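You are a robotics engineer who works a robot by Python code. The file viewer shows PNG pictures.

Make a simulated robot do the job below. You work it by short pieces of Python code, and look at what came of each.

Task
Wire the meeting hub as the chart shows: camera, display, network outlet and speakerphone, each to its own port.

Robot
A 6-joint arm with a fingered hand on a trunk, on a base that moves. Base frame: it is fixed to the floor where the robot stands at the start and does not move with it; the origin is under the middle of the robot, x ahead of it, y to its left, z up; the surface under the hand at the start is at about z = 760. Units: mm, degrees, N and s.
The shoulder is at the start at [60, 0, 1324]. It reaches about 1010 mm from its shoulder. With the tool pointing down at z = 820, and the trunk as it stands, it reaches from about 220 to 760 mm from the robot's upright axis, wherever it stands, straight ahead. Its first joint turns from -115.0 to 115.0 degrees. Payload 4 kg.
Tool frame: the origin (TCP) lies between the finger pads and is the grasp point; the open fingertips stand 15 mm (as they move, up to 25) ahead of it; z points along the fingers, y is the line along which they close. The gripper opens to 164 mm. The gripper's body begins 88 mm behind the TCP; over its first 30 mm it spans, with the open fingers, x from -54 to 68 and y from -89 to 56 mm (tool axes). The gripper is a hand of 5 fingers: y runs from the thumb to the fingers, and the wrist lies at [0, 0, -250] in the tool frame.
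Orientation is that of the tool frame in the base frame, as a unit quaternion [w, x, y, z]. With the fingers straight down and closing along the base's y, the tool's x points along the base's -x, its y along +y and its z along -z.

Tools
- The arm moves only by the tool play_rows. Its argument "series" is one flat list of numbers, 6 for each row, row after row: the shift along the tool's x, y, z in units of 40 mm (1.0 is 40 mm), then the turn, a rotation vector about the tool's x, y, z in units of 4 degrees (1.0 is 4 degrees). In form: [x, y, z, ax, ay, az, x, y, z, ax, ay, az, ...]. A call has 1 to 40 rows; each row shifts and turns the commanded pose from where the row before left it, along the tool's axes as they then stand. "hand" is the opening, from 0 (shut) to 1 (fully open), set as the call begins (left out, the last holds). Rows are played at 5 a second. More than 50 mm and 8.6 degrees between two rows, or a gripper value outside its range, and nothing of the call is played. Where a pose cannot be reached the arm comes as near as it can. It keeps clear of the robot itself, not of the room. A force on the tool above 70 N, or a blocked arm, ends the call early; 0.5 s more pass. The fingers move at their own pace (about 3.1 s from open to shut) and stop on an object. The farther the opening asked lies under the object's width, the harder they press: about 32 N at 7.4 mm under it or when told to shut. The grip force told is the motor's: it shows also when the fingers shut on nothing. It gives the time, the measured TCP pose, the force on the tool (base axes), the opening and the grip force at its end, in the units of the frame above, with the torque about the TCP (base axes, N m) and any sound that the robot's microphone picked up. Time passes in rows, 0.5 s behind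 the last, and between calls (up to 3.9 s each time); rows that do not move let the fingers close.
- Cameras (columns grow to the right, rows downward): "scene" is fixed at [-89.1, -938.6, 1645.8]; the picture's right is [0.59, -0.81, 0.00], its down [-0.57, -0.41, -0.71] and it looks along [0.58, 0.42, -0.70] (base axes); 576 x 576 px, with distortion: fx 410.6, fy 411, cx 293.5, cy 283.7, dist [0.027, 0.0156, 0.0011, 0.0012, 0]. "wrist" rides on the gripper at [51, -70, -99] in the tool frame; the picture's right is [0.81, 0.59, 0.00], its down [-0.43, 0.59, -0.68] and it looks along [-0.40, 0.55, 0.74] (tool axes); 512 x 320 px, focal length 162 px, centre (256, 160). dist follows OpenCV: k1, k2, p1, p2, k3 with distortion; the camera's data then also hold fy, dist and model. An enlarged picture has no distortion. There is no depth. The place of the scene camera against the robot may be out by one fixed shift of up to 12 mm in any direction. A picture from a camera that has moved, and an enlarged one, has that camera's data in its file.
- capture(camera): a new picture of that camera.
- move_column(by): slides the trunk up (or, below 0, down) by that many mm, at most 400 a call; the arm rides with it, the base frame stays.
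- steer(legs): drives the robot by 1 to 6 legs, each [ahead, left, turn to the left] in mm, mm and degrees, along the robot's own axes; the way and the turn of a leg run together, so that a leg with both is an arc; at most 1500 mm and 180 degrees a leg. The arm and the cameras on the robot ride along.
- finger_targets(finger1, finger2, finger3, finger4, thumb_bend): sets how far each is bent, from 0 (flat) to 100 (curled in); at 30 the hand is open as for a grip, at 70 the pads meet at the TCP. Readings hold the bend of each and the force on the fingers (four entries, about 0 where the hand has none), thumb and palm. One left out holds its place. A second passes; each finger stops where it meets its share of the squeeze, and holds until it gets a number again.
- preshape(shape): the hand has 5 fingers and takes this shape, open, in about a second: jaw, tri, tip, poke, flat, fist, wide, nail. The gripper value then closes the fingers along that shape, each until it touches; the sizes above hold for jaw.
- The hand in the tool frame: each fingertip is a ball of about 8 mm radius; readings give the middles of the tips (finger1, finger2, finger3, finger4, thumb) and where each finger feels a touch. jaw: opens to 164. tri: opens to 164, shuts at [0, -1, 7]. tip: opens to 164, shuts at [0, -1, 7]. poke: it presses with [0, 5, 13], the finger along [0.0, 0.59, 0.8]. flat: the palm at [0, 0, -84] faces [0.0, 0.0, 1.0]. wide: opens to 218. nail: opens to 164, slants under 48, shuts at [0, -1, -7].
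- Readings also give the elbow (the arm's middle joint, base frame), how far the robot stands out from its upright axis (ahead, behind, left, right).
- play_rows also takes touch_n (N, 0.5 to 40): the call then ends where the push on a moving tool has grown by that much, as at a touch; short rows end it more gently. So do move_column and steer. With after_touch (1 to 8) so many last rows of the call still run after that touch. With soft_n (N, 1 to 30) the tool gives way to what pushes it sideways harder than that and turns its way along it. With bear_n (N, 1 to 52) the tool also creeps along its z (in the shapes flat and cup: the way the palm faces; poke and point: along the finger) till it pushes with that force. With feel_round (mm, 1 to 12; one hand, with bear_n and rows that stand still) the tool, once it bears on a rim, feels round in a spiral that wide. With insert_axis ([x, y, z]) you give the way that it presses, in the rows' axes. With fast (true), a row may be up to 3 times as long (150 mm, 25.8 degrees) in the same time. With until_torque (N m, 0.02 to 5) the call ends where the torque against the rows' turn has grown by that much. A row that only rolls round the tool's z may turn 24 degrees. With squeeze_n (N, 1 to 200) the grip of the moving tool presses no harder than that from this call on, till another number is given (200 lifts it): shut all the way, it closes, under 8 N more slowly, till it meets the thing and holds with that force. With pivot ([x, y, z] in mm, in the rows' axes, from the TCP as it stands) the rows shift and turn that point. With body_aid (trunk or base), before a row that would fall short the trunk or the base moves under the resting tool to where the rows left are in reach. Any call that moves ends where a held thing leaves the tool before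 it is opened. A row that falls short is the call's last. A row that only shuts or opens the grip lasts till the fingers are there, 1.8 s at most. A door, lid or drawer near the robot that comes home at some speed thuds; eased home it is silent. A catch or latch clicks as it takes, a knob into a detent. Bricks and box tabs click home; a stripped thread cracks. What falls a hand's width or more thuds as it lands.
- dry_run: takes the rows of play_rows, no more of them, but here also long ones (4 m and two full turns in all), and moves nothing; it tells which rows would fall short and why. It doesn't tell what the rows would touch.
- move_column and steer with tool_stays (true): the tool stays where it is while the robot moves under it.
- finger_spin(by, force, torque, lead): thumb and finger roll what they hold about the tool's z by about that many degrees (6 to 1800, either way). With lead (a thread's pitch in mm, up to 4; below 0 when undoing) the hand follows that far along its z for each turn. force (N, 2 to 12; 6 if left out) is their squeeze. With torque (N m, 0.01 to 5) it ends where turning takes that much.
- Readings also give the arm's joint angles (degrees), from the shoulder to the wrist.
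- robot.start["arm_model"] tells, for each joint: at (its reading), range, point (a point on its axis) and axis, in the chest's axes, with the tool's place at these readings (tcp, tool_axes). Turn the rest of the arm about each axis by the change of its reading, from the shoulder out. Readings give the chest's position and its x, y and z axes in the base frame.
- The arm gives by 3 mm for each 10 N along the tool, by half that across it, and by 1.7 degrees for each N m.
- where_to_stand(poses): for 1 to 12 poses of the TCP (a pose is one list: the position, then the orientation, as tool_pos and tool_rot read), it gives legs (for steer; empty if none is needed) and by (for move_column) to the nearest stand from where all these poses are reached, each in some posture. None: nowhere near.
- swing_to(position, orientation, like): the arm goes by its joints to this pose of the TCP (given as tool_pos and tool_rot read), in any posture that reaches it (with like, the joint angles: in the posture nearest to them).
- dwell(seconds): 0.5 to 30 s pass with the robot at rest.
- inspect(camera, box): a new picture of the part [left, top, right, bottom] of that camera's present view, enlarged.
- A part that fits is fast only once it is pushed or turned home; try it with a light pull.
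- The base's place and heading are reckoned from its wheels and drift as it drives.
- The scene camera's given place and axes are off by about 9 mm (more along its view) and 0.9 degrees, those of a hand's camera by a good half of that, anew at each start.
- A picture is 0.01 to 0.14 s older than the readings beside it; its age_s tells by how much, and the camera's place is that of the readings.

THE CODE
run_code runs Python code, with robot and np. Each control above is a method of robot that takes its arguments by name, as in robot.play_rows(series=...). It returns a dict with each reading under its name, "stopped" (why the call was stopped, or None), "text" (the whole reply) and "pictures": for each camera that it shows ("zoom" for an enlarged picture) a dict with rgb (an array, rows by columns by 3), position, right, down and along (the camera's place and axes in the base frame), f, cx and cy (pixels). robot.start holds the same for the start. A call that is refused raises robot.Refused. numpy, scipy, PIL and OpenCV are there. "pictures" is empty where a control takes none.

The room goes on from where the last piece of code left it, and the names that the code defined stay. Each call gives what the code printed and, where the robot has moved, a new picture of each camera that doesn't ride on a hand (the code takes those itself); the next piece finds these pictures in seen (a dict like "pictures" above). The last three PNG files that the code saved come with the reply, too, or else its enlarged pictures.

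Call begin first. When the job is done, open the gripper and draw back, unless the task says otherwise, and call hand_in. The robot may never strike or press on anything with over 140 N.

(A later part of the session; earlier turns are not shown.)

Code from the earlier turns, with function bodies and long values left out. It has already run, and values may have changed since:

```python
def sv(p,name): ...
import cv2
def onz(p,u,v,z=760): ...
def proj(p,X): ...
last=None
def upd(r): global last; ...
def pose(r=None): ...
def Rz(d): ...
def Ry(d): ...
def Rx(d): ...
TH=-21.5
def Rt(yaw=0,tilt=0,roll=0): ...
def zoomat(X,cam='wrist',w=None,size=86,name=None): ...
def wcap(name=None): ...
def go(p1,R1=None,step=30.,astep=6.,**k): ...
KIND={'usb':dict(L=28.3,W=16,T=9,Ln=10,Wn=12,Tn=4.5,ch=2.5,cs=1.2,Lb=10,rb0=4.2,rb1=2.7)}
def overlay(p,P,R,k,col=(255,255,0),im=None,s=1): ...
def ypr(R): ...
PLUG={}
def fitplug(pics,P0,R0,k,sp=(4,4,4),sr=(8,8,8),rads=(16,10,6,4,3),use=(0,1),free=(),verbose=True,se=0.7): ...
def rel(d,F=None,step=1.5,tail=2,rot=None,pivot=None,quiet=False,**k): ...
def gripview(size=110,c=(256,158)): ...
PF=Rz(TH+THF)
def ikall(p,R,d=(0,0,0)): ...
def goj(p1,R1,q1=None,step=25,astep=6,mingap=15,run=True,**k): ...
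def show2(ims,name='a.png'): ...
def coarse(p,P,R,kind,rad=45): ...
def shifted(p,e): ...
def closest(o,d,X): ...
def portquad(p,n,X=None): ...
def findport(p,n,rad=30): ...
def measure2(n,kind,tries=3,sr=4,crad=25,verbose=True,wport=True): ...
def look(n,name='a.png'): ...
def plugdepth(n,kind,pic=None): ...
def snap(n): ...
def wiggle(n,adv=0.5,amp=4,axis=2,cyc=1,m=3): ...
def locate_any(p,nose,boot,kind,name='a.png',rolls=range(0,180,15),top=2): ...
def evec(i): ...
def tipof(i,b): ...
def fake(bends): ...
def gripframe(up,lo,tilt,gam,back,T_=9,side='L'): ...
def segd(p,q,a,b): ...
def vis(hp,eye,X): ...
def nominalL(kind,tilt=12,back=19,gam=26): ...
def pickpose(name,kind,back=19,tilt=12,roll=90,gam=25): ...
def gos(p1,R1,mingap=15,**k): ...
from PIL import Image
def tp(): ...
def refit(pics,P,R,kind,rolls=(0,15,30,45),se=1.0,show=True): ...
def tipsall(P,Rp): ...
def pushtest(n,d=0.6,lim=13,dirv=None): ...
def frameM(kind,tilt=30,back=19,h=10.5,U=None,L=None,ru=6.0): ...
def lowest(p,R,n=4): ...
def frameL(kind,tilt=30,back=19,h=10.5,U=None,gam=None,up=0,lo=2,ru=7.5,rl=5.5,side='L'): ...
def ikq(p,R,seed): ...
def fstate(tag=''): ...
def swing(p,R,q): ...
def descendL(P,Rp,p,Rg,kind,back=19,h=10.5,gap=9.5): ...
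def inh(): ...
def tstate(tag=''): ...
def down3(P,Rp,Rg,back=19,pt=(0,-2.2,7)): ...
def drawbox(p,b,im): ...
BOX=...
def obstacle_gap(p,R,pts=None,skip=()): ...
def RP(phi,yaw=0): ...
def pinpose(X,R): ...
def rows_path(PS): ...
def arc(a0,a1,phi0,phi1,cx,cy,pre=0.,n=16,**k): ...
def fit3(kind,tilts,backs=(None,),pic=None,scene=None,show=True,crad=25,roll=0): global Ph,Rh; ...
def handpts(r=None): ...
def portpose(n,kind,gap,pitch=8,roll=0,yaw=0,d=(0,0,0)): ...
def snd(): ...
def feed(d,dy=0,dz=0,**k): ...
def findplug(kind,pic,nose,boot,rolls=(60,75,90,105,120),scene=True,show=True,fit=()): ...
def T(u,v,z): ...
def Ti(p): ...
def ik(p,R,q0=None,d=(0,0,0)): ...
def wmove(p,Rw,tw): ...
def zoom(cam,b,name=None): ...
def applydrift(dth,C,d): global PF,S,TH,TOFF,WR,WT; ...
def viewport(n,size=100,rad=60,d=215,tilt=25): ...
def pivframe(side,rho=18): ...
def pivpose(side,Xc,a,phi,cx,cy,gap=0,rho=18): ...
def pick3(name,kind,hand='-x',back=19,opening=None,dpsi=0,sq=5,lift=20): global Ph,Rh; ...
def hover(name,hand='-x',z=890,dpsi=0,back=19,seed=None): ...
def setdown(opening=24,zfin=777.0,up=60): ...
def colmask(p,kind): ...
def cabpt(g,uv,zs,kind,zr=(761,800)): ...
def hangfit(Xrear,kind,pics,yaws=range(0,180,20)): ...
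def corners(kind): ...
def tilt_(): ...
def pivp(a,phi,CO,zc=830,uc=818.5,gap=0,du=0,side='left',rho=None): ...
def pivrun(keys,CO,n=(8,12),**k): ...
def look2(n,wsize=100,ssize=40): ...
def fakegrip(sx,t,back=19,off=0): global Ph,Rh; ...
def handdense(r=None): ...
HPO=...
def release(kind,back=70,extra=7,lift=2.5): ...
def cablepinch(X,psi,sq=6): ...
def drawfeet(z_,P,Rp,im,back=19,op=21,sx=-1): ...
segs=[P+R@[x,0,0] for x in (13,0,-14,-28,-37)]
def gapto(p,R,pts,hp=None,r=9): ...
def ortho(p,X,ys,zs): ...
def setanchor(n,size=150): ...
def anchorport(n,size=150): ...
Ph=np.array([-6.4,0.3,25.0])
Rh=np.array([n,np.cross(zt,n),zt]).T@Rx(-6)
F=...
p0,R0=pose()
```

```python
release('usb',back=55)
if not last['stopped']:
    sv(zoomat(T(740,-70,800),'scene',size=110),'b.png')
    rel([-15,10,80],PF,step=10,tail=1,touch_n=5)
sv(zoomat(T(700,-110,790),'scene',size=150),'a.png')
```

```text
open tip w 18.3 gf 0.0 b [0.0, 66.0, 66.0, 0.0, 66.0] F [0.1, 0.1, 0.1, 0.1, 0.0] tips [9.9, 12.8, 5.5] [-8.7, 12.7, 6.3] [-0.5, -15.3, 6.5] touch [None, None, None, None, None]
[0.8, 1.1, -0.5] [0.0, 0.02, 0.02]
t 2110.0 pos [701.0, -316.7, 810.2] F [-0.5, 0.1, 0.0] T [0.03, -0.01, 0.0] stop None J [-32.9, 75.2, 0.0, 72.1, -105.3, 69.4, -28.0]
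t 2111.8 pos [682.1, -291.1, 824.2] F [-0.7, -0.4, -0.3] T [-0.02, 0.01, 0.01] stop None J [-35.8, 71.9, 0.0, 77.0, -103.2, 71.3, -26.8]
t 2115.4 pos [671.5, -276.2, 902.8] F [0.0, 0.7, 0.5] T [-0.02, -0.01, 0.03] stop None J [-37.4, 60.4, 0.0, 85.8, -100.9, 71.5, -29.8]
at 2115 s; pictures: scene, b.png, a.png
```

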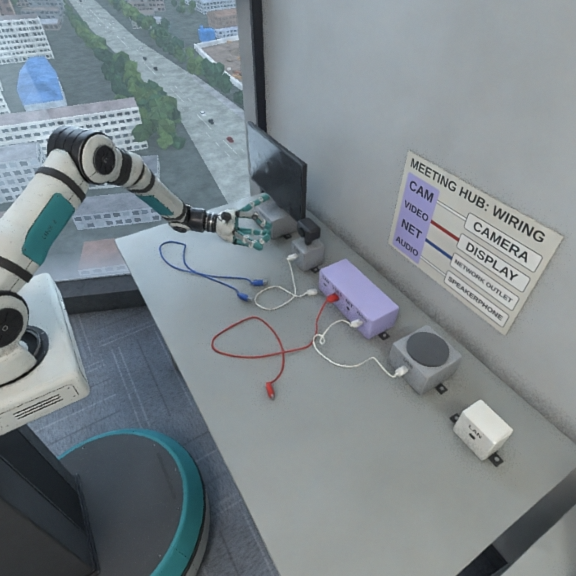

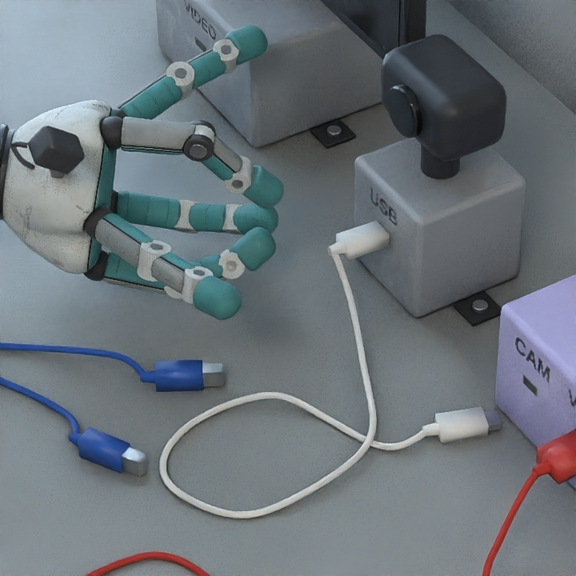

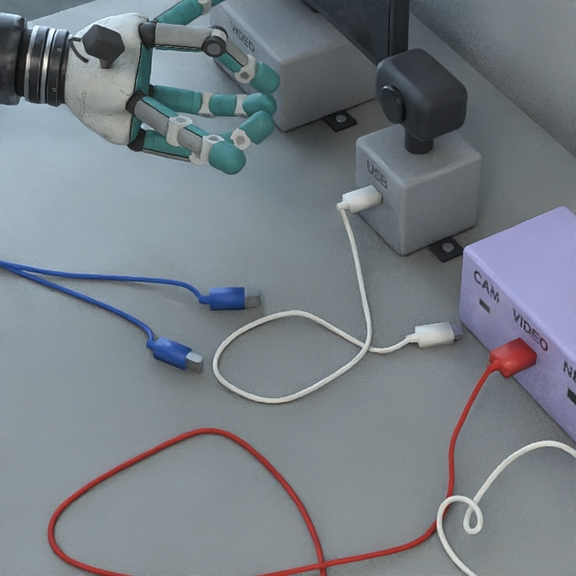

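```python
p=T(660,-390,900); R=Rt(-90)
goj(p,R,q1=ikq(p,R,[15,40,0,90,0,50,-15]))
w=wcap(); g=zoomat(T(690,-380,770),'wrist',w=w,size=230); zs=zoomat(T(700,-400,770),'scene',size=90)
show2([g['rgb'],zs['rgb']])
```

```text
goj to [ 15.  43.   0.  83.   0.  55. -15.] rows 28 gap (18.6, 'f4tip', 'camhead')
t 2121.7 pos [467.2, -601.8, 900.1] F [0.02, -0.01, 0.47] T [0.01, -0.01, 0.01] stop None J [14.9, 42.7, 0.0, 82.7, 0.5, 55.0, -15.3]
   err [-0.1 -0.9  0.1]
at 2122 s; pictures: scene, a.png
```

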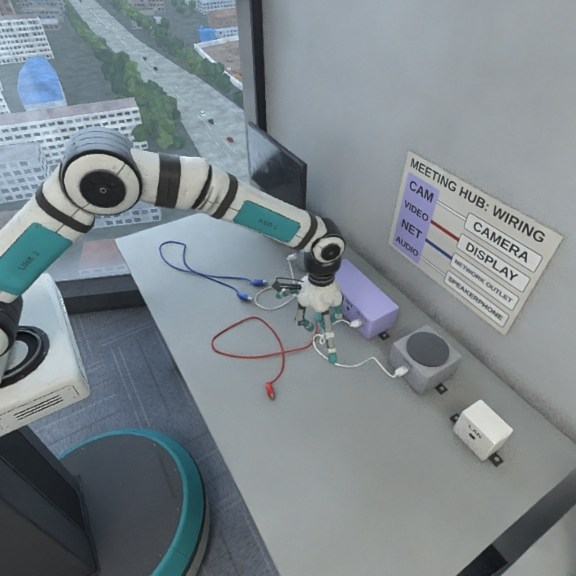

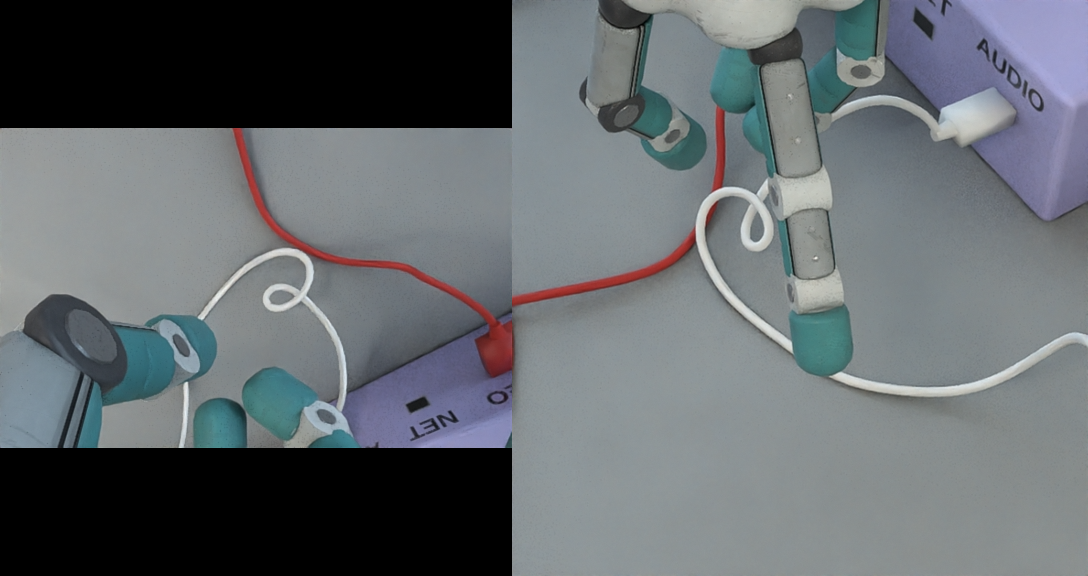

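```python
for uv in ((205,186),(222,164),(245,138),(280,124),(308,140),(270,170),(325,195),(342,240)):
    X,v=cabpt(g,uv,zs,'usb',zr=(761,810)); print(uv,Ti(X),v)
print([Ti(onz(zs,*uv,763.5)).round().tolist() for uv in ((215,300),(250,328),(280,352),(330,378),(400,391))])
```

```text
(205, 186) [ 683.3 -417.8  770. ] 0.01
(222, 164) [ 681.6 -402.1  761. ] 0.42
(245, 138) [ 664.1 -373.3  801. ] 0.85
(280, 124) [ 677.  -356.   777.5] 0.85
(308, 140) [ 693.7 -347.3  782. ] 0.86
(270, 170) [ 695.8 -377.6  783.5] 0.89
(325, 195) [ 743.4 -354.7  763.5] 0.96
(342, 240) [ 748.9 -358.4  809.5] 0.31
[[672.0, -384.0, 764.0], [677.0, -403.0, 764.0], [680.0, -419.0, 763.0], [690.0, -441.0, 763.0], [710.0, -461.0, 763.0]]
at 2122 s; pictures: none, as the robot has not moved
```

```python
upd(robot.preshape(shape='nail'))
upd(robot.play_rows(series=[0]*6*14,hand=18/164,squeeze_n=6))
go(T(680,-420,830),Rt(-75),step=15,tail=3,quiet=True)
w=wcap(); g=zoomat(T(680,-420,764),'wrist',w=w,size=120); uv=proj(g,T(680,-420,764))
im=g['rgb'].copy(); cv2.circle(im,tuple(int(c) for c in uv),5,(255,0,0),1); Image.fromarray(im).save('a.png')
```

```text
at 2130 s; pictures: scene, a.png
```

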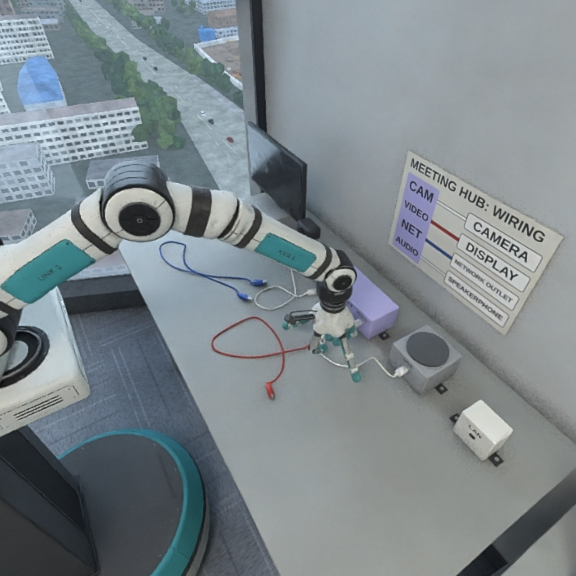

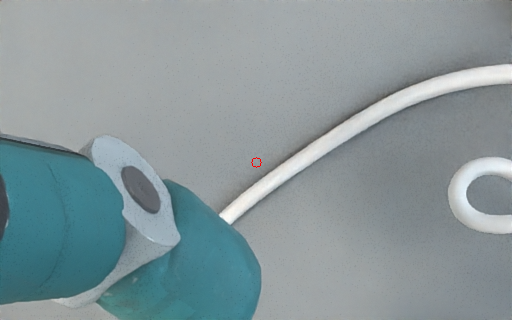

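```python
A=onz(g,270,182,763.5); B=onz(g,310,154,763.5); d=Rz(-TH)@(A-B); psi=np.degrees(np.arctan2(d[1],d[0])); print(Ti(A),psi)
cablepinch(A,psi)
go(T(655,-470,800),Rt(psi),step=8,quiet=True)
go(T(625,-525,790),Rt(psi+10),step=8,quiet=True,tail=2,touch_n=4)
sv(zoomat(T(690,-450,780),'scene',size=130),'b.png')
```

```text
[ 686.5 -418.9  763.5] -74.50808429409194
t 2135.5 pos [481.3, -637.4, 760.3] F [0.9, -0.1, 2.3] T [0.01, 0.01, 0.01] stop None J [16.4, 61.3, 0.0, 71.1, -0.3, 47.5, -32.0]
down nail w 18.7 gf 0.1 b [0.0, 72.0, 72.0, 0.0, 60.0] F [0.0, 0.5, 0.9, 0.0, 0.9] tips [10.1, 13.2, -7.8] [-9.5, 14.1, -8.2] [-0.2, -17.0, -7.5] touch [None, [10.2, 14.2, 0.5], [-9.7, 14.3, 0.3], None, [-0.4, -16.7, 0.5]]
shut nail w 0.0 gf 6.3 b [13.0, 74.0, 74.0, 14.0, 65.0] F [2.0, 1.2, 2.9, 2.5, 1.5] tips [5.7, 4.8, -4.8] [-5.1, 4.2, -3.7] [-0.3, -8.6, -5.1] touch [[103.8, -33.8, 2.8], [-1.4, 3.8, 1.2], [1.3, 4.3, 2.0], [-101.8, -34.3, 4.4], [2.0, -2.8, 3.8]]
[1.2, 0.1, 9.9]
up nail w 0.0 gf 6.1 b [27.0, 74.0, 74.0, 17.0, 65.0] F [0.1, 0.0, 0.0, 0.0, 0.0] tips [5.0, 5.4, -4.2] [-5.1, 4.2, -3.7] [-0.9, -8.2, -4.6] touch [None, None, None, None, None]
at 2145 s; pictures: scene, b.png
```

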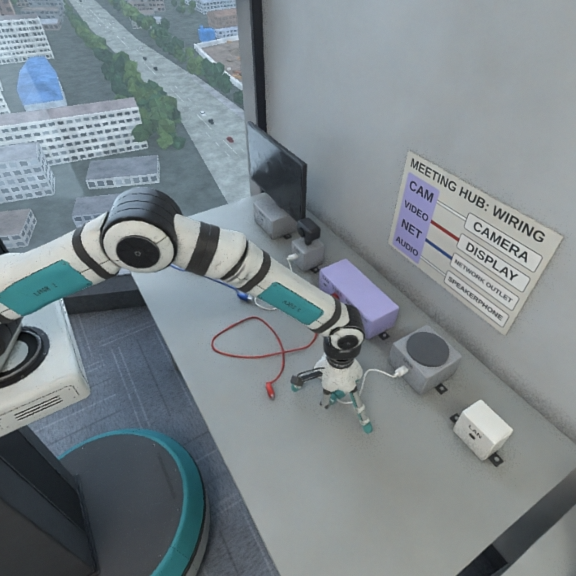

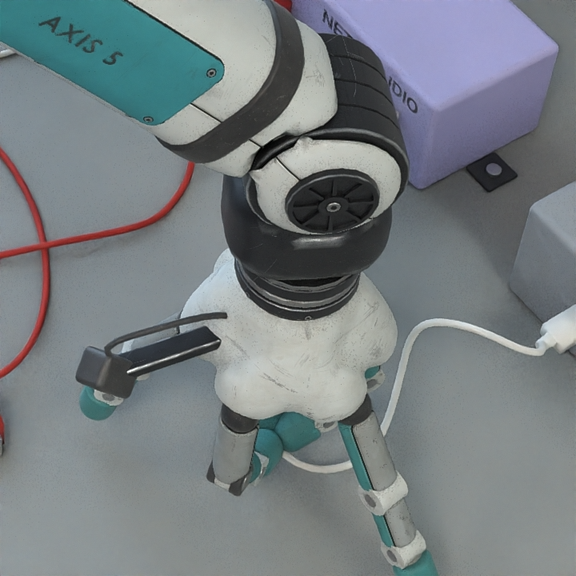

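```python
sv(wcap(),'b.png')
go(T(625,-525,776),pose()[1],step=3,quiet=True,tail=1,touch_n=3)
upd(robot.play_rows(series=[0]*6*7,hand=28/164))
rel([0,0,30],step=4,quiet=True,tail=0); rel([0,0,100],step=14,quiet=True,tail=1)
upd(robot.preshape(shape='tip'))
upd(robot.play_rows(series=[0]*6*12,hand=24/164,squeeze_n=5))
hover('b1','-x',z=885,seed=[-15,40,0,90,0,50,-30])
P,R=PLUG['b1']
w=wcap(); z_=zoomat(P+R@[-14,0,0],'wrist',w=w,size=130)
n_,b_=proj(z_,P+R@[12.9,0,0]),proj(z_,P+R@[-37,0,0])
P,R=findplug('rj',z_,n_,b_,rolls=(75,90,105),scene=False,show=False); PLUG['b1']=(P,R)
Rp=Rz(TH+ypr(R)[0]); im=z_['rgb'].copy(); drawfeet(z_,P,Rp,im,18,21); Image.fromarray(im).save('a.png')
```

```text
goj to [-16.  44.   0.  84.  -0.  53. -33.] rows 21 gap (91.7, 'f3pip', 'camhead')
t 2164.3 pos [580.9, -294.2, 883.3] F [0.34, 0.01, -0.01] T [0.03, -0.03, 0.05] stop None J [-16.0, 43.1, 0.0, 84.5, 0.0, 52.2, -32.9]
   err [ 0.5 -0.3 -1.7]
(25, 42) [666.2 -73.6 768. ] [-41.    4.1  88.7]
(22, 39) [664.8 -74.4 768.9] [-41.6   1.5 101.3]
(21, 40) [665.4 -73.2 769.5] [-42.2   3.6  82.7]
=> (55, 33) [array([666.1, -73.5, 768.3])] [-40.7   7.2  85. ] {}
at 2164 s; pictures: scene, b.png, a.png
```

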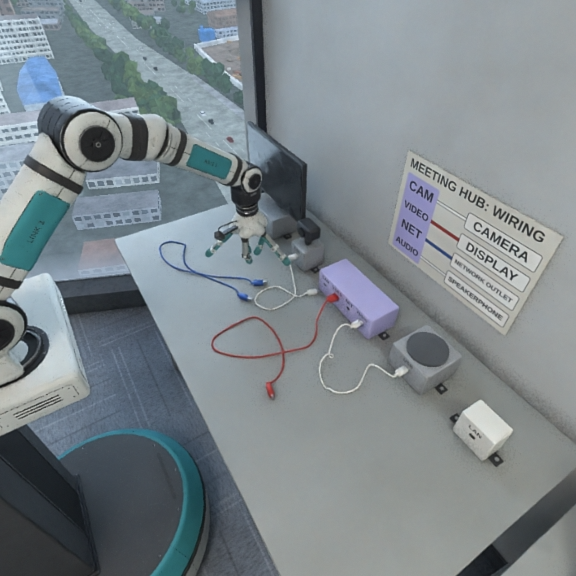

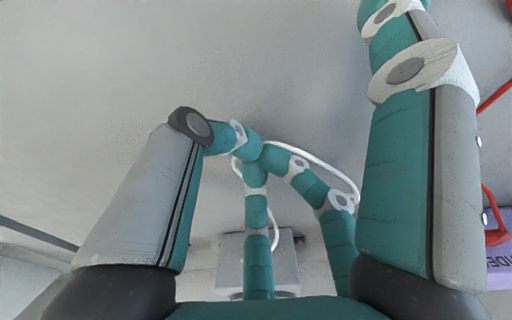

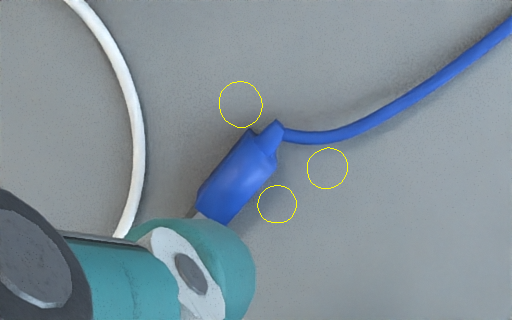

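```python
rel(pose()[1]@np.array([-25,15,-5.]),step=10,tail=3,quiet=True)
w=wcap(); g=zoomat(P+R@[-12,0,0],'wrist',w=w,size=86); zs=zoomat(P+R@[-12,0,0],'scene',size=40)
best=[]
for pit in (0,10,20):
  for dy in (-8,0,8):
    R0=Rz(TH-41+dy)@Ry(pit)@Rx(90); P0=P+[0,0,0]
    e=[coarse(p_,P0,R0,'rj',40)[0] for p_ in (g,zs)]
    try: P1,R1,_=fitplug([shifted(p_,e_) for p_,e_ in zip((g,zs),e)],P0,R0,KIND['rj'],sp=(2,2,2),sr=(6,6,6),rads=(10,7,5,3),se=1.5,verbose=False)
    except ValueError: continue
    best.append((fitplug.q[1],P1,R1,fitplug.E+np.array(e)))
best.sort(key=lambda b:-b[0])
for b in best[:4]: print(b[0],Ti(b[1]+b[3][0]),Ti(b[1]+b[3][1]),ypr(b[2]))
q,P1,R1,E=best[0]; show2([overlay(p_,P1+e,R1,KIND['rj']) for p_,e in zip((g,zs),E)])
```

```text
165 [669.  -74.9 768.7] [675.6 -78.6 767.3] [-28.8   0.2  89.5]
99 [665.8 -73.1 767.9] [664.1 -72.2 767.2] [-29.2   0.1  89. ]
75 [666.3 -73.4 768.8] [667.1 -74.5 767.3] [-23.3  25.6  92.2]
69 [665.9 -73.8 768.4] [663.9 -72.6 767.6] [-42.9 -12.6  91.1]
at 2166 s; pictures: scene, a.png
```

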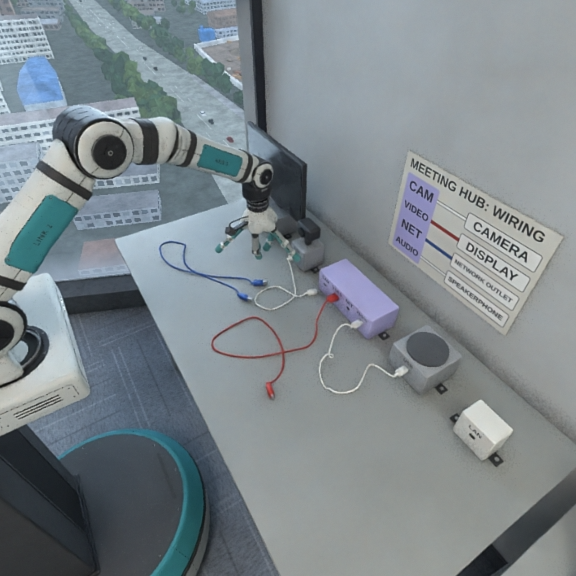

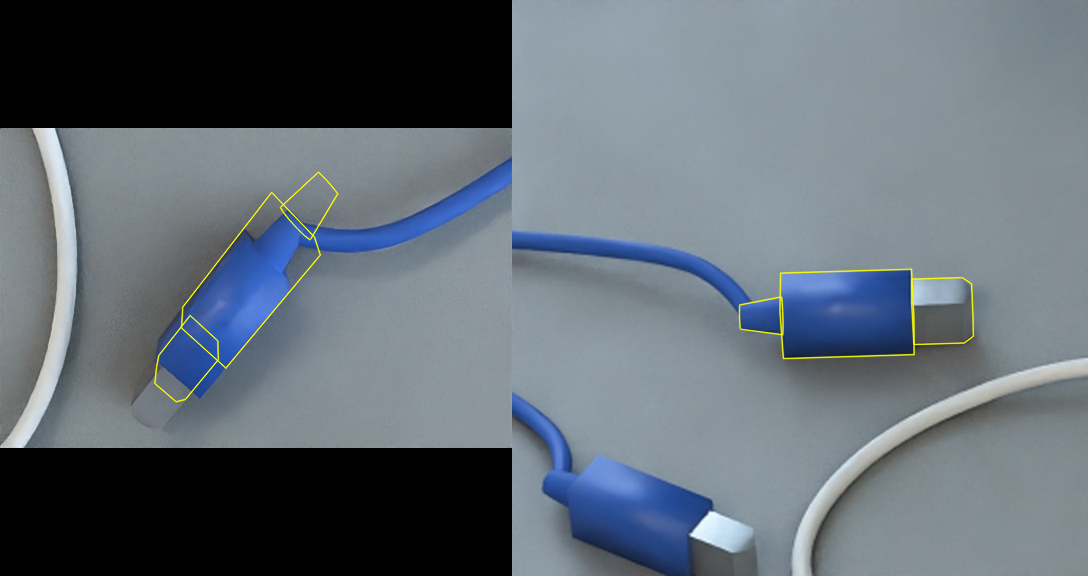

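```python
P,R=findplug('rj',g,(148,290),(294,92),rolls=(85,90,95),scene=False,show=False); PLUG['b1']=(P,R)
Rp=Rz(TH+ypr(R)[0]); im=findplug.ims[0]; z2=zoomat(P+R@[-12,0,0],'wrist',size=86); im=overlay(z2,P,R,KIND['rj']); drawfeet(z2,P,Rp,im,17,21); Image.fromarray(im).save('a.png')
print('cable',[(Rp.T@(onz(g,*uv,765)-P)).round(1) for uv in ((310,110),(340,114),(380,108),(430,82))])
```

```text
(101, 107) [676.4 -78.9 768.4] [-28.6   0.6  89.4]
(101, 106) [676.3 -78.9 768.7] [-28.6   0.6  89.5]
(100, 105) [676.4 -78.9 768.3] [-28.6   0.6  89.3]
=> (108, 104) [array([676.6, -78.8, 767.9])] [-28.6   0.7  89.5] {}
cable [array([-36.4,   4.6,  -2.9]), array([-39.9,   9.8,  -2.9]), array([-46. ,  15.2,  -2.9]), array([-55.8,  19.4,  -2.9])]
at 2166 s; pictures: a.png
```

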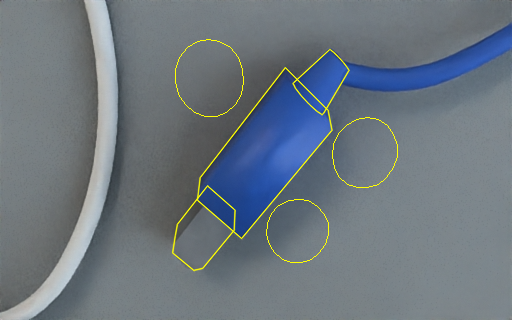

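```python
hover('b1','-x',z=850,seed=[-15,40,0,90,0,50,-45])
pick3('b1','rj',hand='-x',back=18.5,opening=21)
fit3('rj',(-5,5),(19,),pic=gripview(100,(252,152)))
```

```text
goj to [-15.  48.   0.  82.  -0.  50. -46.] rows 4 gap (69.7, 'f4tip', 'hub')
t 2167.1 pos [584.1, -302.3, 849.1] F [0.27, -0.03, -0.13] T [-0.01, -0.01, -0.02] stop None J [-15.2, 47.2, 0.0, 83.0, 0.3, 49.6, -46.2]
   err [-0.5  0.5 -0.9]
t 2176.3 pos [586.7, -301.7, 776.1] F [-1.0, 0.7, 0.6] T [-0.01, -0.04, 0.03] stop stopped in row 11: the force on the tool changed by as much as was asked; the commanded pose now lies on the row's line, as far along as the tool got J [-15.3, 55.4, 0.0, 80.3, -0.1, 44.5, -46.1]
[[-29.8  17.2   9.4]
 [ -7.6  16.7   8.9]
 [-18.3 -16.6   9.9]] [0.0, 0.3, 0.3, 0.1, 0.3, 0.0] [None, None, None, None, None]
closed tip w 11.4 gf 5.1 b [21.0, 68.0, 67.0, 23.0, 67.0] F [0.0, 2.8, 2.6, 0.0, 5.2] tips [8.4, 10.9, 5.8] [-7.8, 11.7, 5.6] [0.8, -13.2, 5.3] touch [None, [7.2, 5.1, 6.1], [-8.3, 4.9, 5.7], None, [-0.1, -6.8, 5.7]]
lifted tip w 11.4 gf 5.0 b [21.0, 67.0, 67.0, 23.0, 67.0] F [0.1, 2.6, 2.7, 0.0, 5.2] tips [8.4, 10.9, 5.8] [-7.8, 11.7, 5.6] [0.8, -13.2, 5.3] touch [None, [6.9, 5.1, 6.2], [-7.8, 4.7, 6.0], None, [0.5, -6.7, 6.2]]
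[(83, 92), (81, 93)] tilt 0.8 ny 0.6 zt [-0.01, -1.0, 0.01] pinch in plug [-19.6   2.   -0. ] Ph [-19.5  -0.2   9.2]
at 2182 s; pictures: scene, a.png
```

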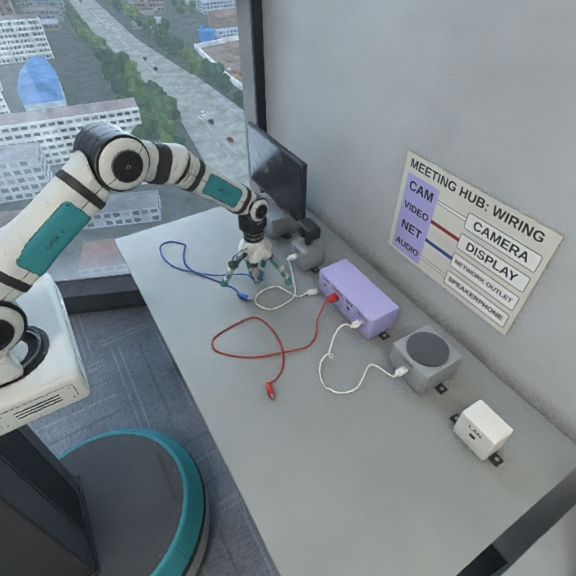

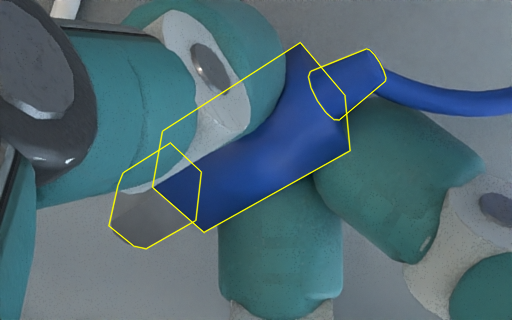

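```python
rel([0,0,50],step=10,quiet=True,tail=2)
zs=zoomat(T(520,-220,764),'scene',size=110); sv(zs,'a.png')
m=colmask(zs,'hdmi')>0.5; ys,xs=np.nonzero(m); 
for x in range(60,560,40):
    col=ys[xs==x]
    if len(col):
        gr=np.split(col,np.where(np.diff(col)>2)[0]+1); print(x,[Ti(onz(zs,x+.5,g_.mean()+.5,763.4)).round()[:2].tolist() for g_ in gr])
```

```text
180 [[470.0, -192.0], [447.0, -242.0]]
220 [[495.0, -186.0], [460.0, -261.0]]
260 [[521.0, -183.0], [475.0, -277.0]]
300 [[545.0, -182.0], [491.0, -290.0]]
340 [[570.0, -182.0], [507.0, -301.0]]
380 [[590.0, -190.0], [524.0, -312.0]]
420 [[602.0, -214.0], [543.0, -320.0]]
460 [[607.0, -249.0], [562.0, -327.0], [520.0, -400.0], [514.0, -411.0]]
500 [[605.0, -293.0], [582.0, -333.0], [545.0, -395.0]]
540 [[602.0, -339.0]]
at 2183 s; pictures: scene, a.png
```

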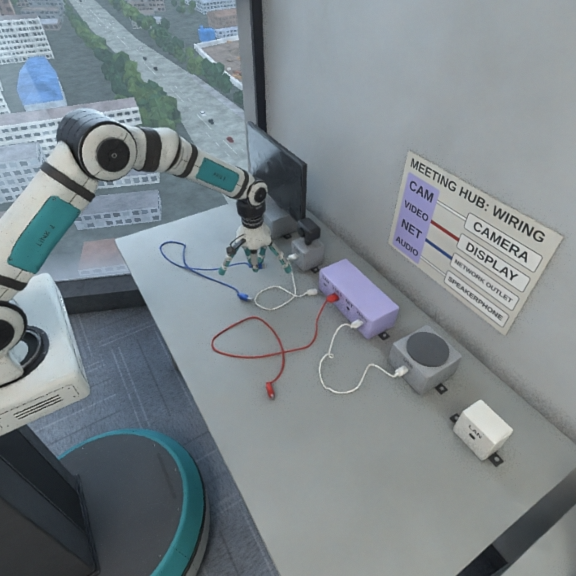

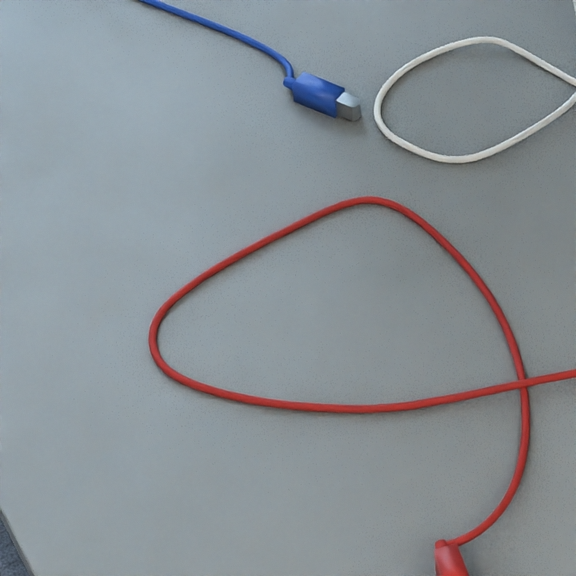

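```python
def ridgepose(gap,v0=-225,ang=45):
    R=Rz(TH)@Ry(-ang)@Rz(-TH)@Rt(-90); k=KIND[HELD]
    c=Ph+Rh[:,0]*((0-Ph[0])/Rh[0,0]); bot=c+[0,0,k['W']/2]
    return T(811,v0,841)-R@(bot+[0,0,gap]),R
HELD='rj'
for gap in (40,12,0,-6):
    p,R=ridgepose(gap); print(gap,Ti(p).round(),obstacle_gap(p,R,handdense()),ikall(p,R)[0],Ti(p+R@np.array(last['fingertips'][3])).round())
```

```text
40 [ 772. -225.  881.] (42.0, 'f2tip', 'hub') [-1.0, 42.0, 0.0, 102.0, 5.0, -9.0, -4.0, 0] [ 752. -319.  857.]
12 [ 792. -225.  861.] (15.4, 'f2tip', 'hub') [-1.0, 46.0, 0.0, 97.0, 5.0, -8.0, -4.0, 0] [ 771. -319.  837.]
0 [ 800. -225.  853.] (5.8, 'f2tip', 'hub') [-1.0, 48.0, 0.0, 95.0, 5.0, -8.0, -4.0, 0] [ 780. -319.  828.]
-6 [ 804. -225.  848.] (1.5, 'f2tip', 'hub') [-1.0, 49.0, 0.0, 94.0, 5.0, -8.0, -4.0, 0] [ 784. -319.  824.]
at 2183 s; pictures: none, as the robot has not moved
```

```python
go(T(690,-130,920),Rt(-70),step=15,quiet=True)
go(T(720,-225,930),Rt(-90),step=15,quiet=True)
p,R=ridgepose(95); q=ikq(p,R,[-1,36,0,108,5,-10,-4]); print(q,Ti(p))
swing(p,R,q)
p,R=ridgepose(12); gos(p,R,mingap=8,step=10,tail=3,touch_n=5)
fit3('rj',(0,),(19,),pic=gripview(100,(252,152)))
sv(zoomat(T(800,-225,845),'scene',size=70),'b.png')
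```

```text
[ -1.2  32.5   0.  110.8   5.6  -8.4  -4.8] [ 732.8 -225.   919.8]
t 2189.7 pos [595.0, -474.0, 920.3] F [0.0, 0.1, -0.4] T [0.01, 0.02, -0.06] stop None J [-0.9, 32.2, 0.0, 110.9, 3.8, -8.0, -3.4]
t 2193.8 pos [651.4, -495.1, 860.4] F [0.14, 0.34, -0.47] T [-0.02, 0.0, 0.01] stop None J [-0.7, 45.7, 0.0, 97.4, 1.2, -8.2, -0.6]
   err [ 1.2  0.4 -0.7] [ 0.2 -0.   0.2]
[(81, 95)] tilt -0.2 ny 0.6 zt [-0.01, -1.0, 0.03] pinch in plug [-19.8   2.9  -0. ] Ph [-19.8  -0.    9.9]
at 2194 s; pictures: scene, a.png, b.png
```

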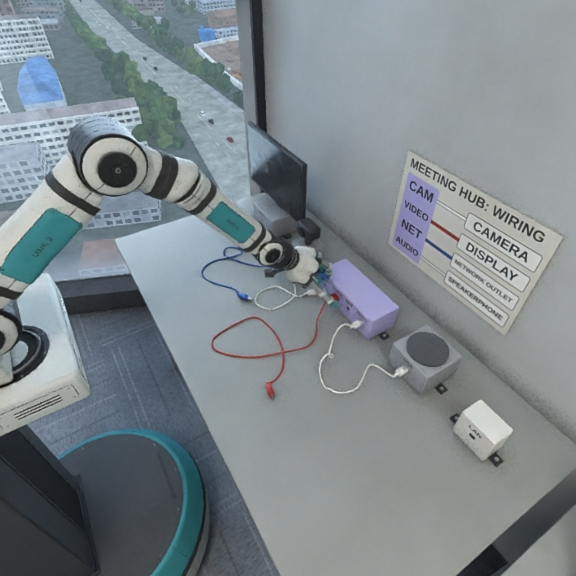

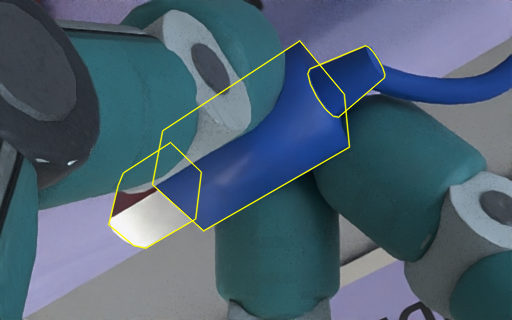

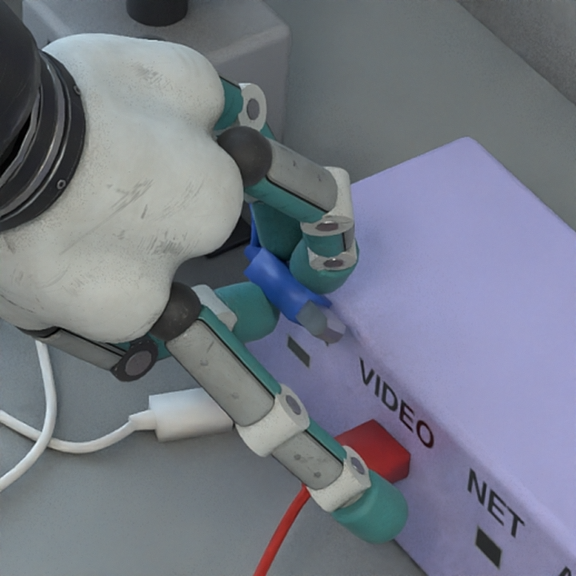

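```python
zt=pose()[1][:,2]; pS=pose()[0]
rel(zt*8,step=2,tail=1,quiet=True,touch_n=3)
for i in range(9):
    rel(zt*1.5,step=0.75,tail=3,quiet=True); F=pose()[1].T@np.array(last['mean force'])
    print(round((pose()[0]-pS)@zt,1),F.round(1),last['finger forces'],[f[2] for f in last['fingertips']])
    if F[2]<-5.5: break
fit3('rj',(0,),(19,),pic=gripview(100,(252,152)))
```

```text
8.8 [-0.1 -0.6  0.5] [0.0, 2.8, 2.9, 0.1, 5.9, 0.0] [1.7, 7.1, 5.6, 2.8, 6.6]
9.2 [-0.1 -0.  -0. ] [0.0, 2.7, 2.9, 0.0, 5.9, 0.1] [1.7, 7.1, 5.6, 2.8, 6.6]
11.7 [0.1 0.1 0.6] [0.1, 2.7, 2.8, 0.0, 5.7, 0.1] [1.7, 7.1, 5.6, 2.8, 6.6]
13.2 [ 0.3 -0.4 -0.1] [0.0, 2.6, 2.9, 0.0, 5.7, 0.1] [1.7, 7.1, 5.6, 2.8, 6.6]
13.7 [ 0.3  0.1 -1. ] [0.0, 3.0, 2.9, 0.0, 6.3, 0.0] [1.7, 6.9, 5.6, 2.8, 6.6]
14.0 [ 0.6 -0.6 -3.5] [0.0, 3.4, 3.2, 0.0, 6.8, 0.1] [1.7, 6.2, 5.6, 2.8, 6.6]
15.4 [ 0.1 -0.8 -7.2] [0.0, 3.8, 3.6, 0.0, 7.8, 0.1] [1.7, 6.0, 5.6, 2.8, 6.6]
[(87, 98)] tilt 0.3 ny 1.0 zt [-0.02, -1.0, 0.04] pinch in plug [-19.6   1.4   0. ] Ph [-19.6   0.    8.5]
at 2203 s; pictures: scene, a.png
```

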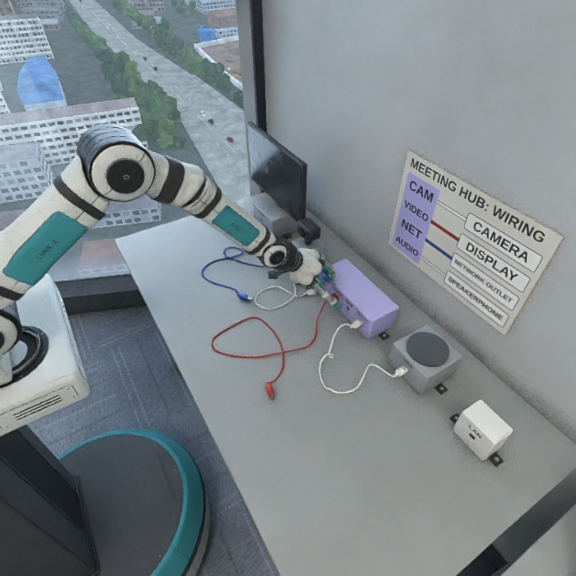

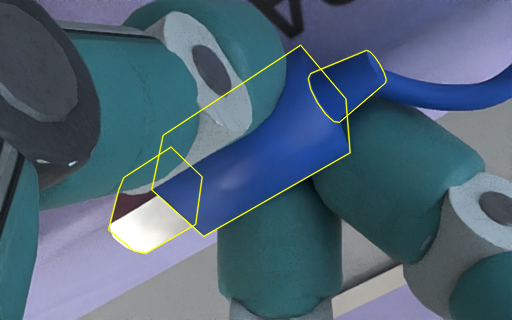

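```python
upd(robot.play_rows(series=[0]*6*5,hand=2/164,squeeze_n=2.5)); print(pose()[1].T@np.array(last['mean force'])); tstate()
for i in range(3):
    rel(zt*1.5,step=0.75,tail=3,quiet=True); F=pose()[1].T@np.array(last['mean force'])
    print(round((pose()[0]-pS)@zt,1),F.round(1),last['finger forces'],[f[2] for f in last['fingertips']])
    fit3('rj',(0,),(19,),pic=gripview(100,(252,152)))
    if F[2]<-10 or Ph[2]<4.5: break
```

```text
[ 0.1 -0.8 -6.9]
 tip w 10.5 gf 2.2 b [16.0, 67.0, 67.0, 16.0, 68.0] F [0.0, 2.1, 2.6, 0.1, 5.5] tips [7.5, 11.7, 7.4] [-7.8, 11.7, 5.6] [-0.1, -12.6, 6.6] touch [None, [8.3, 4.2, 6.9], [-7.9, 4.8, 7.3], None, [0.6, -6.6, 6.2]]
16.6 [ 0.3 -1.3 -6. ] [0.0, 2.0, 2.5, 0.0, 5.5, 0.1] [-2.5, 7.4, 5.6, -4.1, 6.6]
[(91, 103)] tilt -0.3 ny 0.5 zt [-0.01, -1.0, 0.08] pinch in plug [-19.7   0.3  -0. ] Ph [-19.7   0.3   7.2]
17.0 [-0.  -1.  -6.1] [0.1, 2.1, 2.7, 0.0, 5.2, 0.0] [-2.5, 7.4, 5.6, -4.1, 6.6]
[(92, 105)] tilt -0.3 ny 0.5 zt [-0.01, -1.0, 0.08] pinch in plug [-19.7  -0.5   0. ] Ph [-19.7   0.2   6.4]
18.8 [ 0.6 -1.9 -6. ] [0.0, 2.4, 1.8, 0.0, 5.2, 0.0] [-3.6, 7.4, 5.6, -3.5, 6.6]
[(84, 96)] tilt -2.3 ny -0.9 zt [0.01, -1.0, 0.09] pinch in plug [-19.3  -2.8  -0. ] Ph [-19.1  -0.5   3.5]
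at 2207 s; pictures: scene, a.png
```

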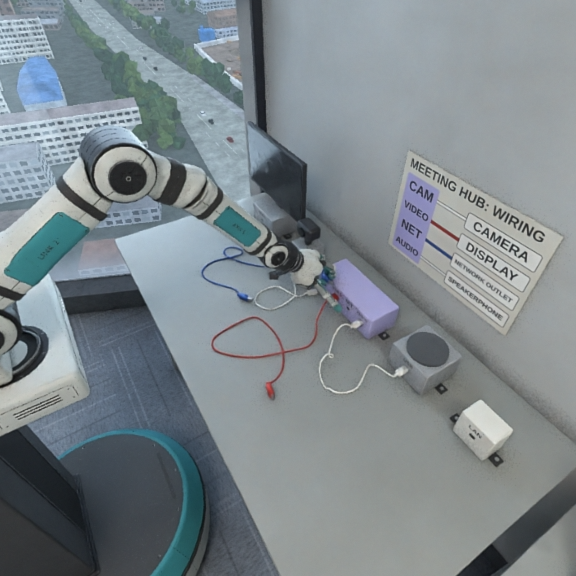

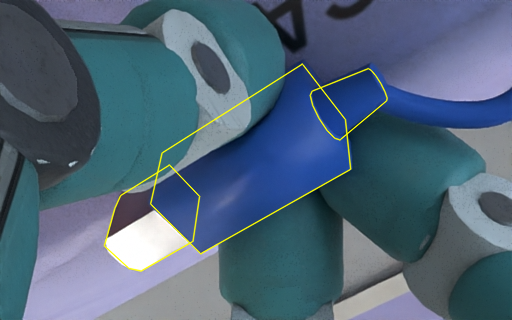

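```python
rel(zt*1.0,step=0.5,tail=2,quiet=True)
upd(robot.play_rows(series=[0]*6*4,hand=2/164,squeeze_n=5))
rel(-zt*20,step=3,tail=3,quiet=True); tstate()
fit3('rj',(0,),(19,),pic=gripview(100,(252,152)))
```

```text
tip w 11.1 gf 5.2 b [23.0, 67.0, 67.0, 15.0, 67.0] F [0.0, 3.0, 3.0, 0.1, 6.0] tips [8.4, 11.3, 6.5] [-7.7, 10.1, 7.1] [0.0, -13.0, 6.3] touch [None, [8.2, 4.8, 6.7], [-7.9, 4.1, 7.4], None, [-0.3, -7.1, 6.0]]
[(96, 108)] tilt 0.9 ny 0.6 zt [-0.01, -1.0, 0.04] pinch in plug [-18.7  -3.9   0. ] Ph [-18.7  -0.6   3.4]
at 2211 s; pictures: scene, a.png
```

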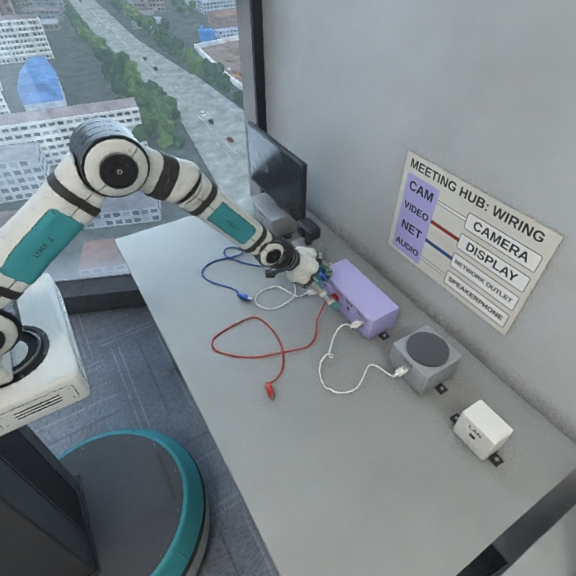

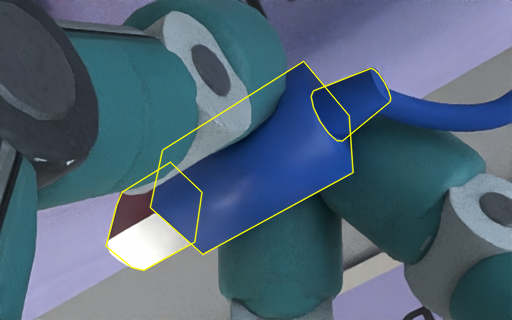

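```python
p,R=ridgepose(95); gos(p,R,mingap=8,step=12,quiet=True)
p=T(720,-205,935); R=Rt(-90); swing(p,R,ikq(p,R,[-1,45,0,70,0,60,0]))
CO=corners('rj'); print(CO)
p,R=pivp(41,42,CO,865,gap=17,du=-55); goj(p,R,q1=ikq(p,R,[10,60,0,60,55,60,-40]),mingap=10)
p,R=pivp(41,42,CO,838,gap=11,du=-20); gos(p,R,mingap=3,step=6,touch_n=5,quiet=True,tail=3)
w=wcap(); z_=zoomat(T(811,-190,825),'wrist',w=w,size=170); im=z_['rgb'].copy(); drawbox(z_,BOX['hub'],im); Image.fromarray(im).save('a.png')
for a,phi,zc in ((41,42,835),(57,42,834),(58,10,826),(62,0,822),(68,-14,819)):
    p_,R_=pivp(a,phi,CO,zc,gap=5.5,du=1); print(obstacle_gap(p_,R_,handdense()),ikall(p_,R_)[0], 'f4',Ti(p_+R_@np.array(last['fingertips'][3])).round())
```

```text
t 2215.9 pos [590.3, -450.8, 936.0] F [0.8, 0.0, -0.7] T [0.02, 0.0, -0.03] stop None J [-2.5, 46.0, 0.0, 71.3, 0.0, 62.5, 2.3]
[(np.float64(31.577212051399826), np.float64(8.939398278568891)), (np.float64(29.577212051399826), np.float64(9.939398278568891)), (np.float64(18.677212051399824), np.float64(10.939398278568891))]
goj to [  7.  58.   0.  68.  51.  61. -40.] rows 9 gap (42.3, 'f4tip', 'table')
t 2219.0 pos [648.7, -412.2, 882.5] F [-0.04, -0.09, -0.1] T [-0.01, -0.01, 0.02] stop None J [7.0, 57.7, 0.0, 68.9, 51.0, 61.2, -40.2]
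   err [ 0.1  0.2 -1.3]
(6.9, 'f4L0_0.25', 'hub') [7.0, 73.0, 0.0, 44.0, 48.0, 67.0, -33.0, 0] f4 [ 795. -236.  781.]
(8.4, 'f4L0_0.25', 'hub') [8.0, 72.0, 0.0, 45.0, 47.0, 68.0, -33.0, 0] f4 [ 794. -241.  788.]
(10.6, 'f3tip', 'hub') [-2.0, 58.0, 0.0, 64.0, 14.0, 42.0, -8.0, 0] f4 [ 783. -262.  828.]
(8.9, 'f3tip', 'hub') [-6.0, 57.0, 0.0, 67.0, -3.0, 38.0, 8.0, 0] f4 [ 777. -264.  841.]
(8.0, 'f3tip', 'hub') [-11.0, 57.0, 0.0, 68.0, -29.0, 40.0, 34.0, 0] f4 [ 766. -261.  860.]
at 2222 s; pictures: scene, a.png
```

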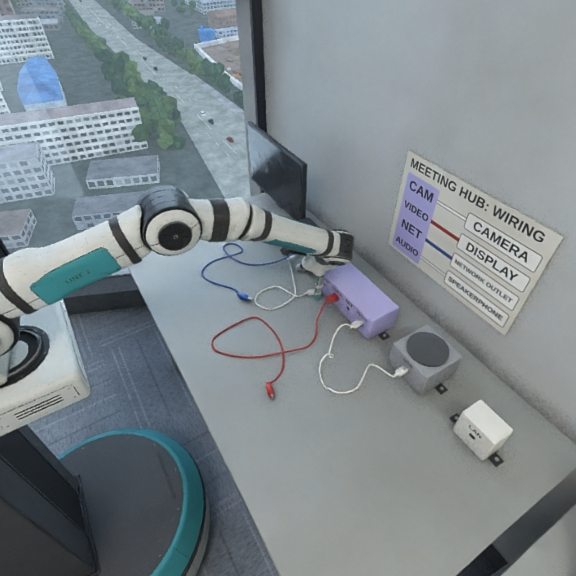

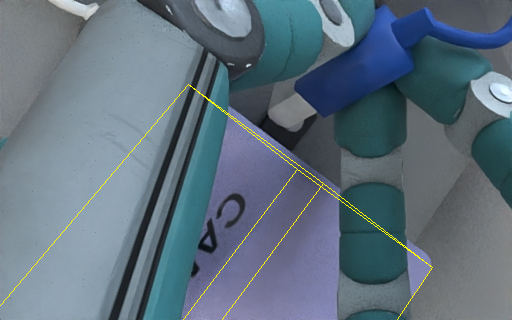

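```python
p,R=pivp(41,42,CO,837,gap=11.5,du=-10); gos(p,R,mingap=2,step=3,touch_n=4,quiet=True)
p,R=pivp(41,42,CO,836,gap=11,du=2); gos(p,R,mingap=2,step=2,touch_n=4,tail=3); tstate()
assert not last['stopped'] and np.linalg.norm(last['mean force'])<1.5
pivrun([(41,42,836),(57,42,835),(58,12,828)],CO,n=(8,14),gap=6.5,du=2)
g=gripview(100,(252,152))
fit3('rj',(35,45,55),(19,),pic=g)
```

```text
t 2225.1 pos [700.4, -437.4, 854.5] F [-0.08, 0.07, -0.23] T [-0.01, -0.01, 0.04] stop None J [7.0, 72.2, 0.0, 45.4, 47.9, 66.8, -33.1]
   err [ 1.   1.4 -0.3] [-0.1 -0.2  0. ]
 tip w 10.8 gf 5.2 b [23.0, 68.0, 68.0, 15.0, 67.0] F [0.0, 3.1, 3.4, 0.0, 6.8] tips [8.4, 11.3, 6.5] [-8.1, 10.3, 5.0] [-0.4, -12.8, 7.0] touch [None, [8.1, 4.6, 7.0], [-8.0, 4.0, 7.3], None, [0.7, -7.8, 5.6]]
t 2231.3 pos [693.2, -445.6, 855.8] F [1.02, 1.74, 0.21] T [0.03, -0.04, 0.04] stop None J [-1.5, 58.4, 0.0, 63.3, 17.3, 43.8, -11.6]
 tip w 12.0 gf 5.3 b [23.0, 68.0, 67.0, 15.0, 67.0] F [0.1, 3.1, 3.1, 0.0, 5.6] tips [6.9, 10.8, 6.1] [-8.7, 11.0, 6.7] [0.3, -13.2, 5.8] touch [None, [6.7, 5.1, 5.8], [-9.1, 4.9, 7.2], None, [0.0, -6.8, 6.6]]
[(59, 62), (35, 52), (32, 46)] tilt 45.9 ny 2.0 zt [-0.02, -1.0, 0.03] pinch in plug [-16.7  -1.7   0. ] Ph [-12.8  -0.1  17.8]
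at 2231 s; pictures: scene, a.png
```

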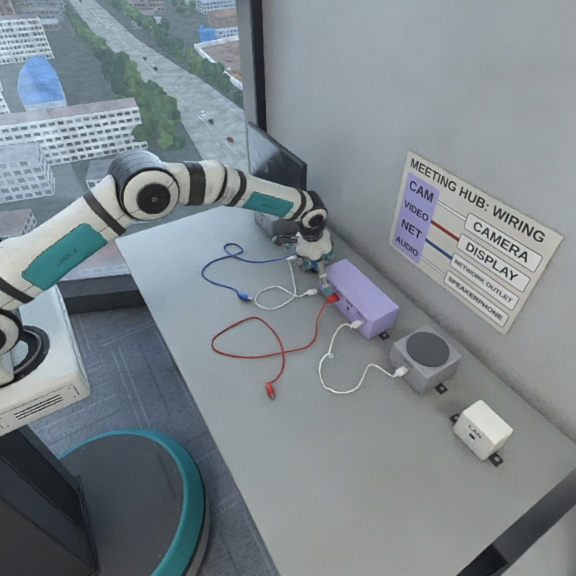

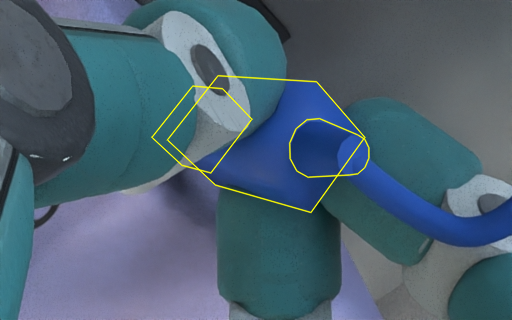

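```python
CO=corners('rj'); print(CO)
for a,phi,zc in ((58,12,828),(66,-1,821),(70,-14,818)):
    p_,R_=pivp(a,phi,CO,zc,gap=6.5,du=2); print(Ti(p_).round(1),obstacle_gap(p_,R_,handdense()),ikall(p_,R_)[0])
print(Ti(pose()[0]))
pivrun([(59,11,827),(66,-1,822)],CO,n=(8,),gap=6.5,du=2)
g=gripview(100,(252,152))
fit3('rj',(58,66,74),(17,),pic=g)
```

```text
[(np.float64(29.60069074045081), np.float64(6.674894353920588)), (np.float64(27.60069074045081), np.float64(7.674894353920588)), (np.float64(16.70069074045081), np.float64(8.674894353920589))]
[ 812.5 -163.8  855.3] (8.6, 'f3tip', 'hub') [-2.0, 58.0, 0.0, 64.0, 17.0, 43.0, -11.0, 0]
[ 810.2 -165.3  850.6] (4.6, 'f3tip', 'hub') [-6.0, 57.0, 0.0, 68.0, -5.0, 37.0, 10.0, 0]
[ 808.2 -165.4  847.9] (3.6, 'f3tip', 'hub') [-11.0, 57.0, 0.0, 68.0, -29.0, 39.0, 34.0, 0]
[ 813.3 -162.8  855.8]
t 2234.9 pos [688.9, -446.9, 850.8] F [0.3, 1.09, -0.18] T [0.01, 0.01, 0.03] stop None J [-6.2, 56.0, 0.0, 68.2, -4.9, 37.2, 10.1]
 tip w 10.0 gf 5.0 b [23.0, 68.0, 68.0, 15.0, 68.0] F [0.0, 2.1, 2.5, 0.0, 3.5] tips [7.0, 10.3, 5.8] [-6.8, 10.2, 5.8] [0.1, -10.8, 5.0] touch [None, [4.4, 5.0, 6.3], [-6.4, 4.7, 6.0], None, [-0.3, -7.8, 4.9]]
[(59, 61), (59, 63), (46, 52)] tilt 67.4 ny 1.1 zt [0.0, -1.0, 0.02] pinch in plug [-20.   -1.6   0. ] Ph [-9.2  0.6 24.9]
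at 2235 s; pictures: scene, a.png
```

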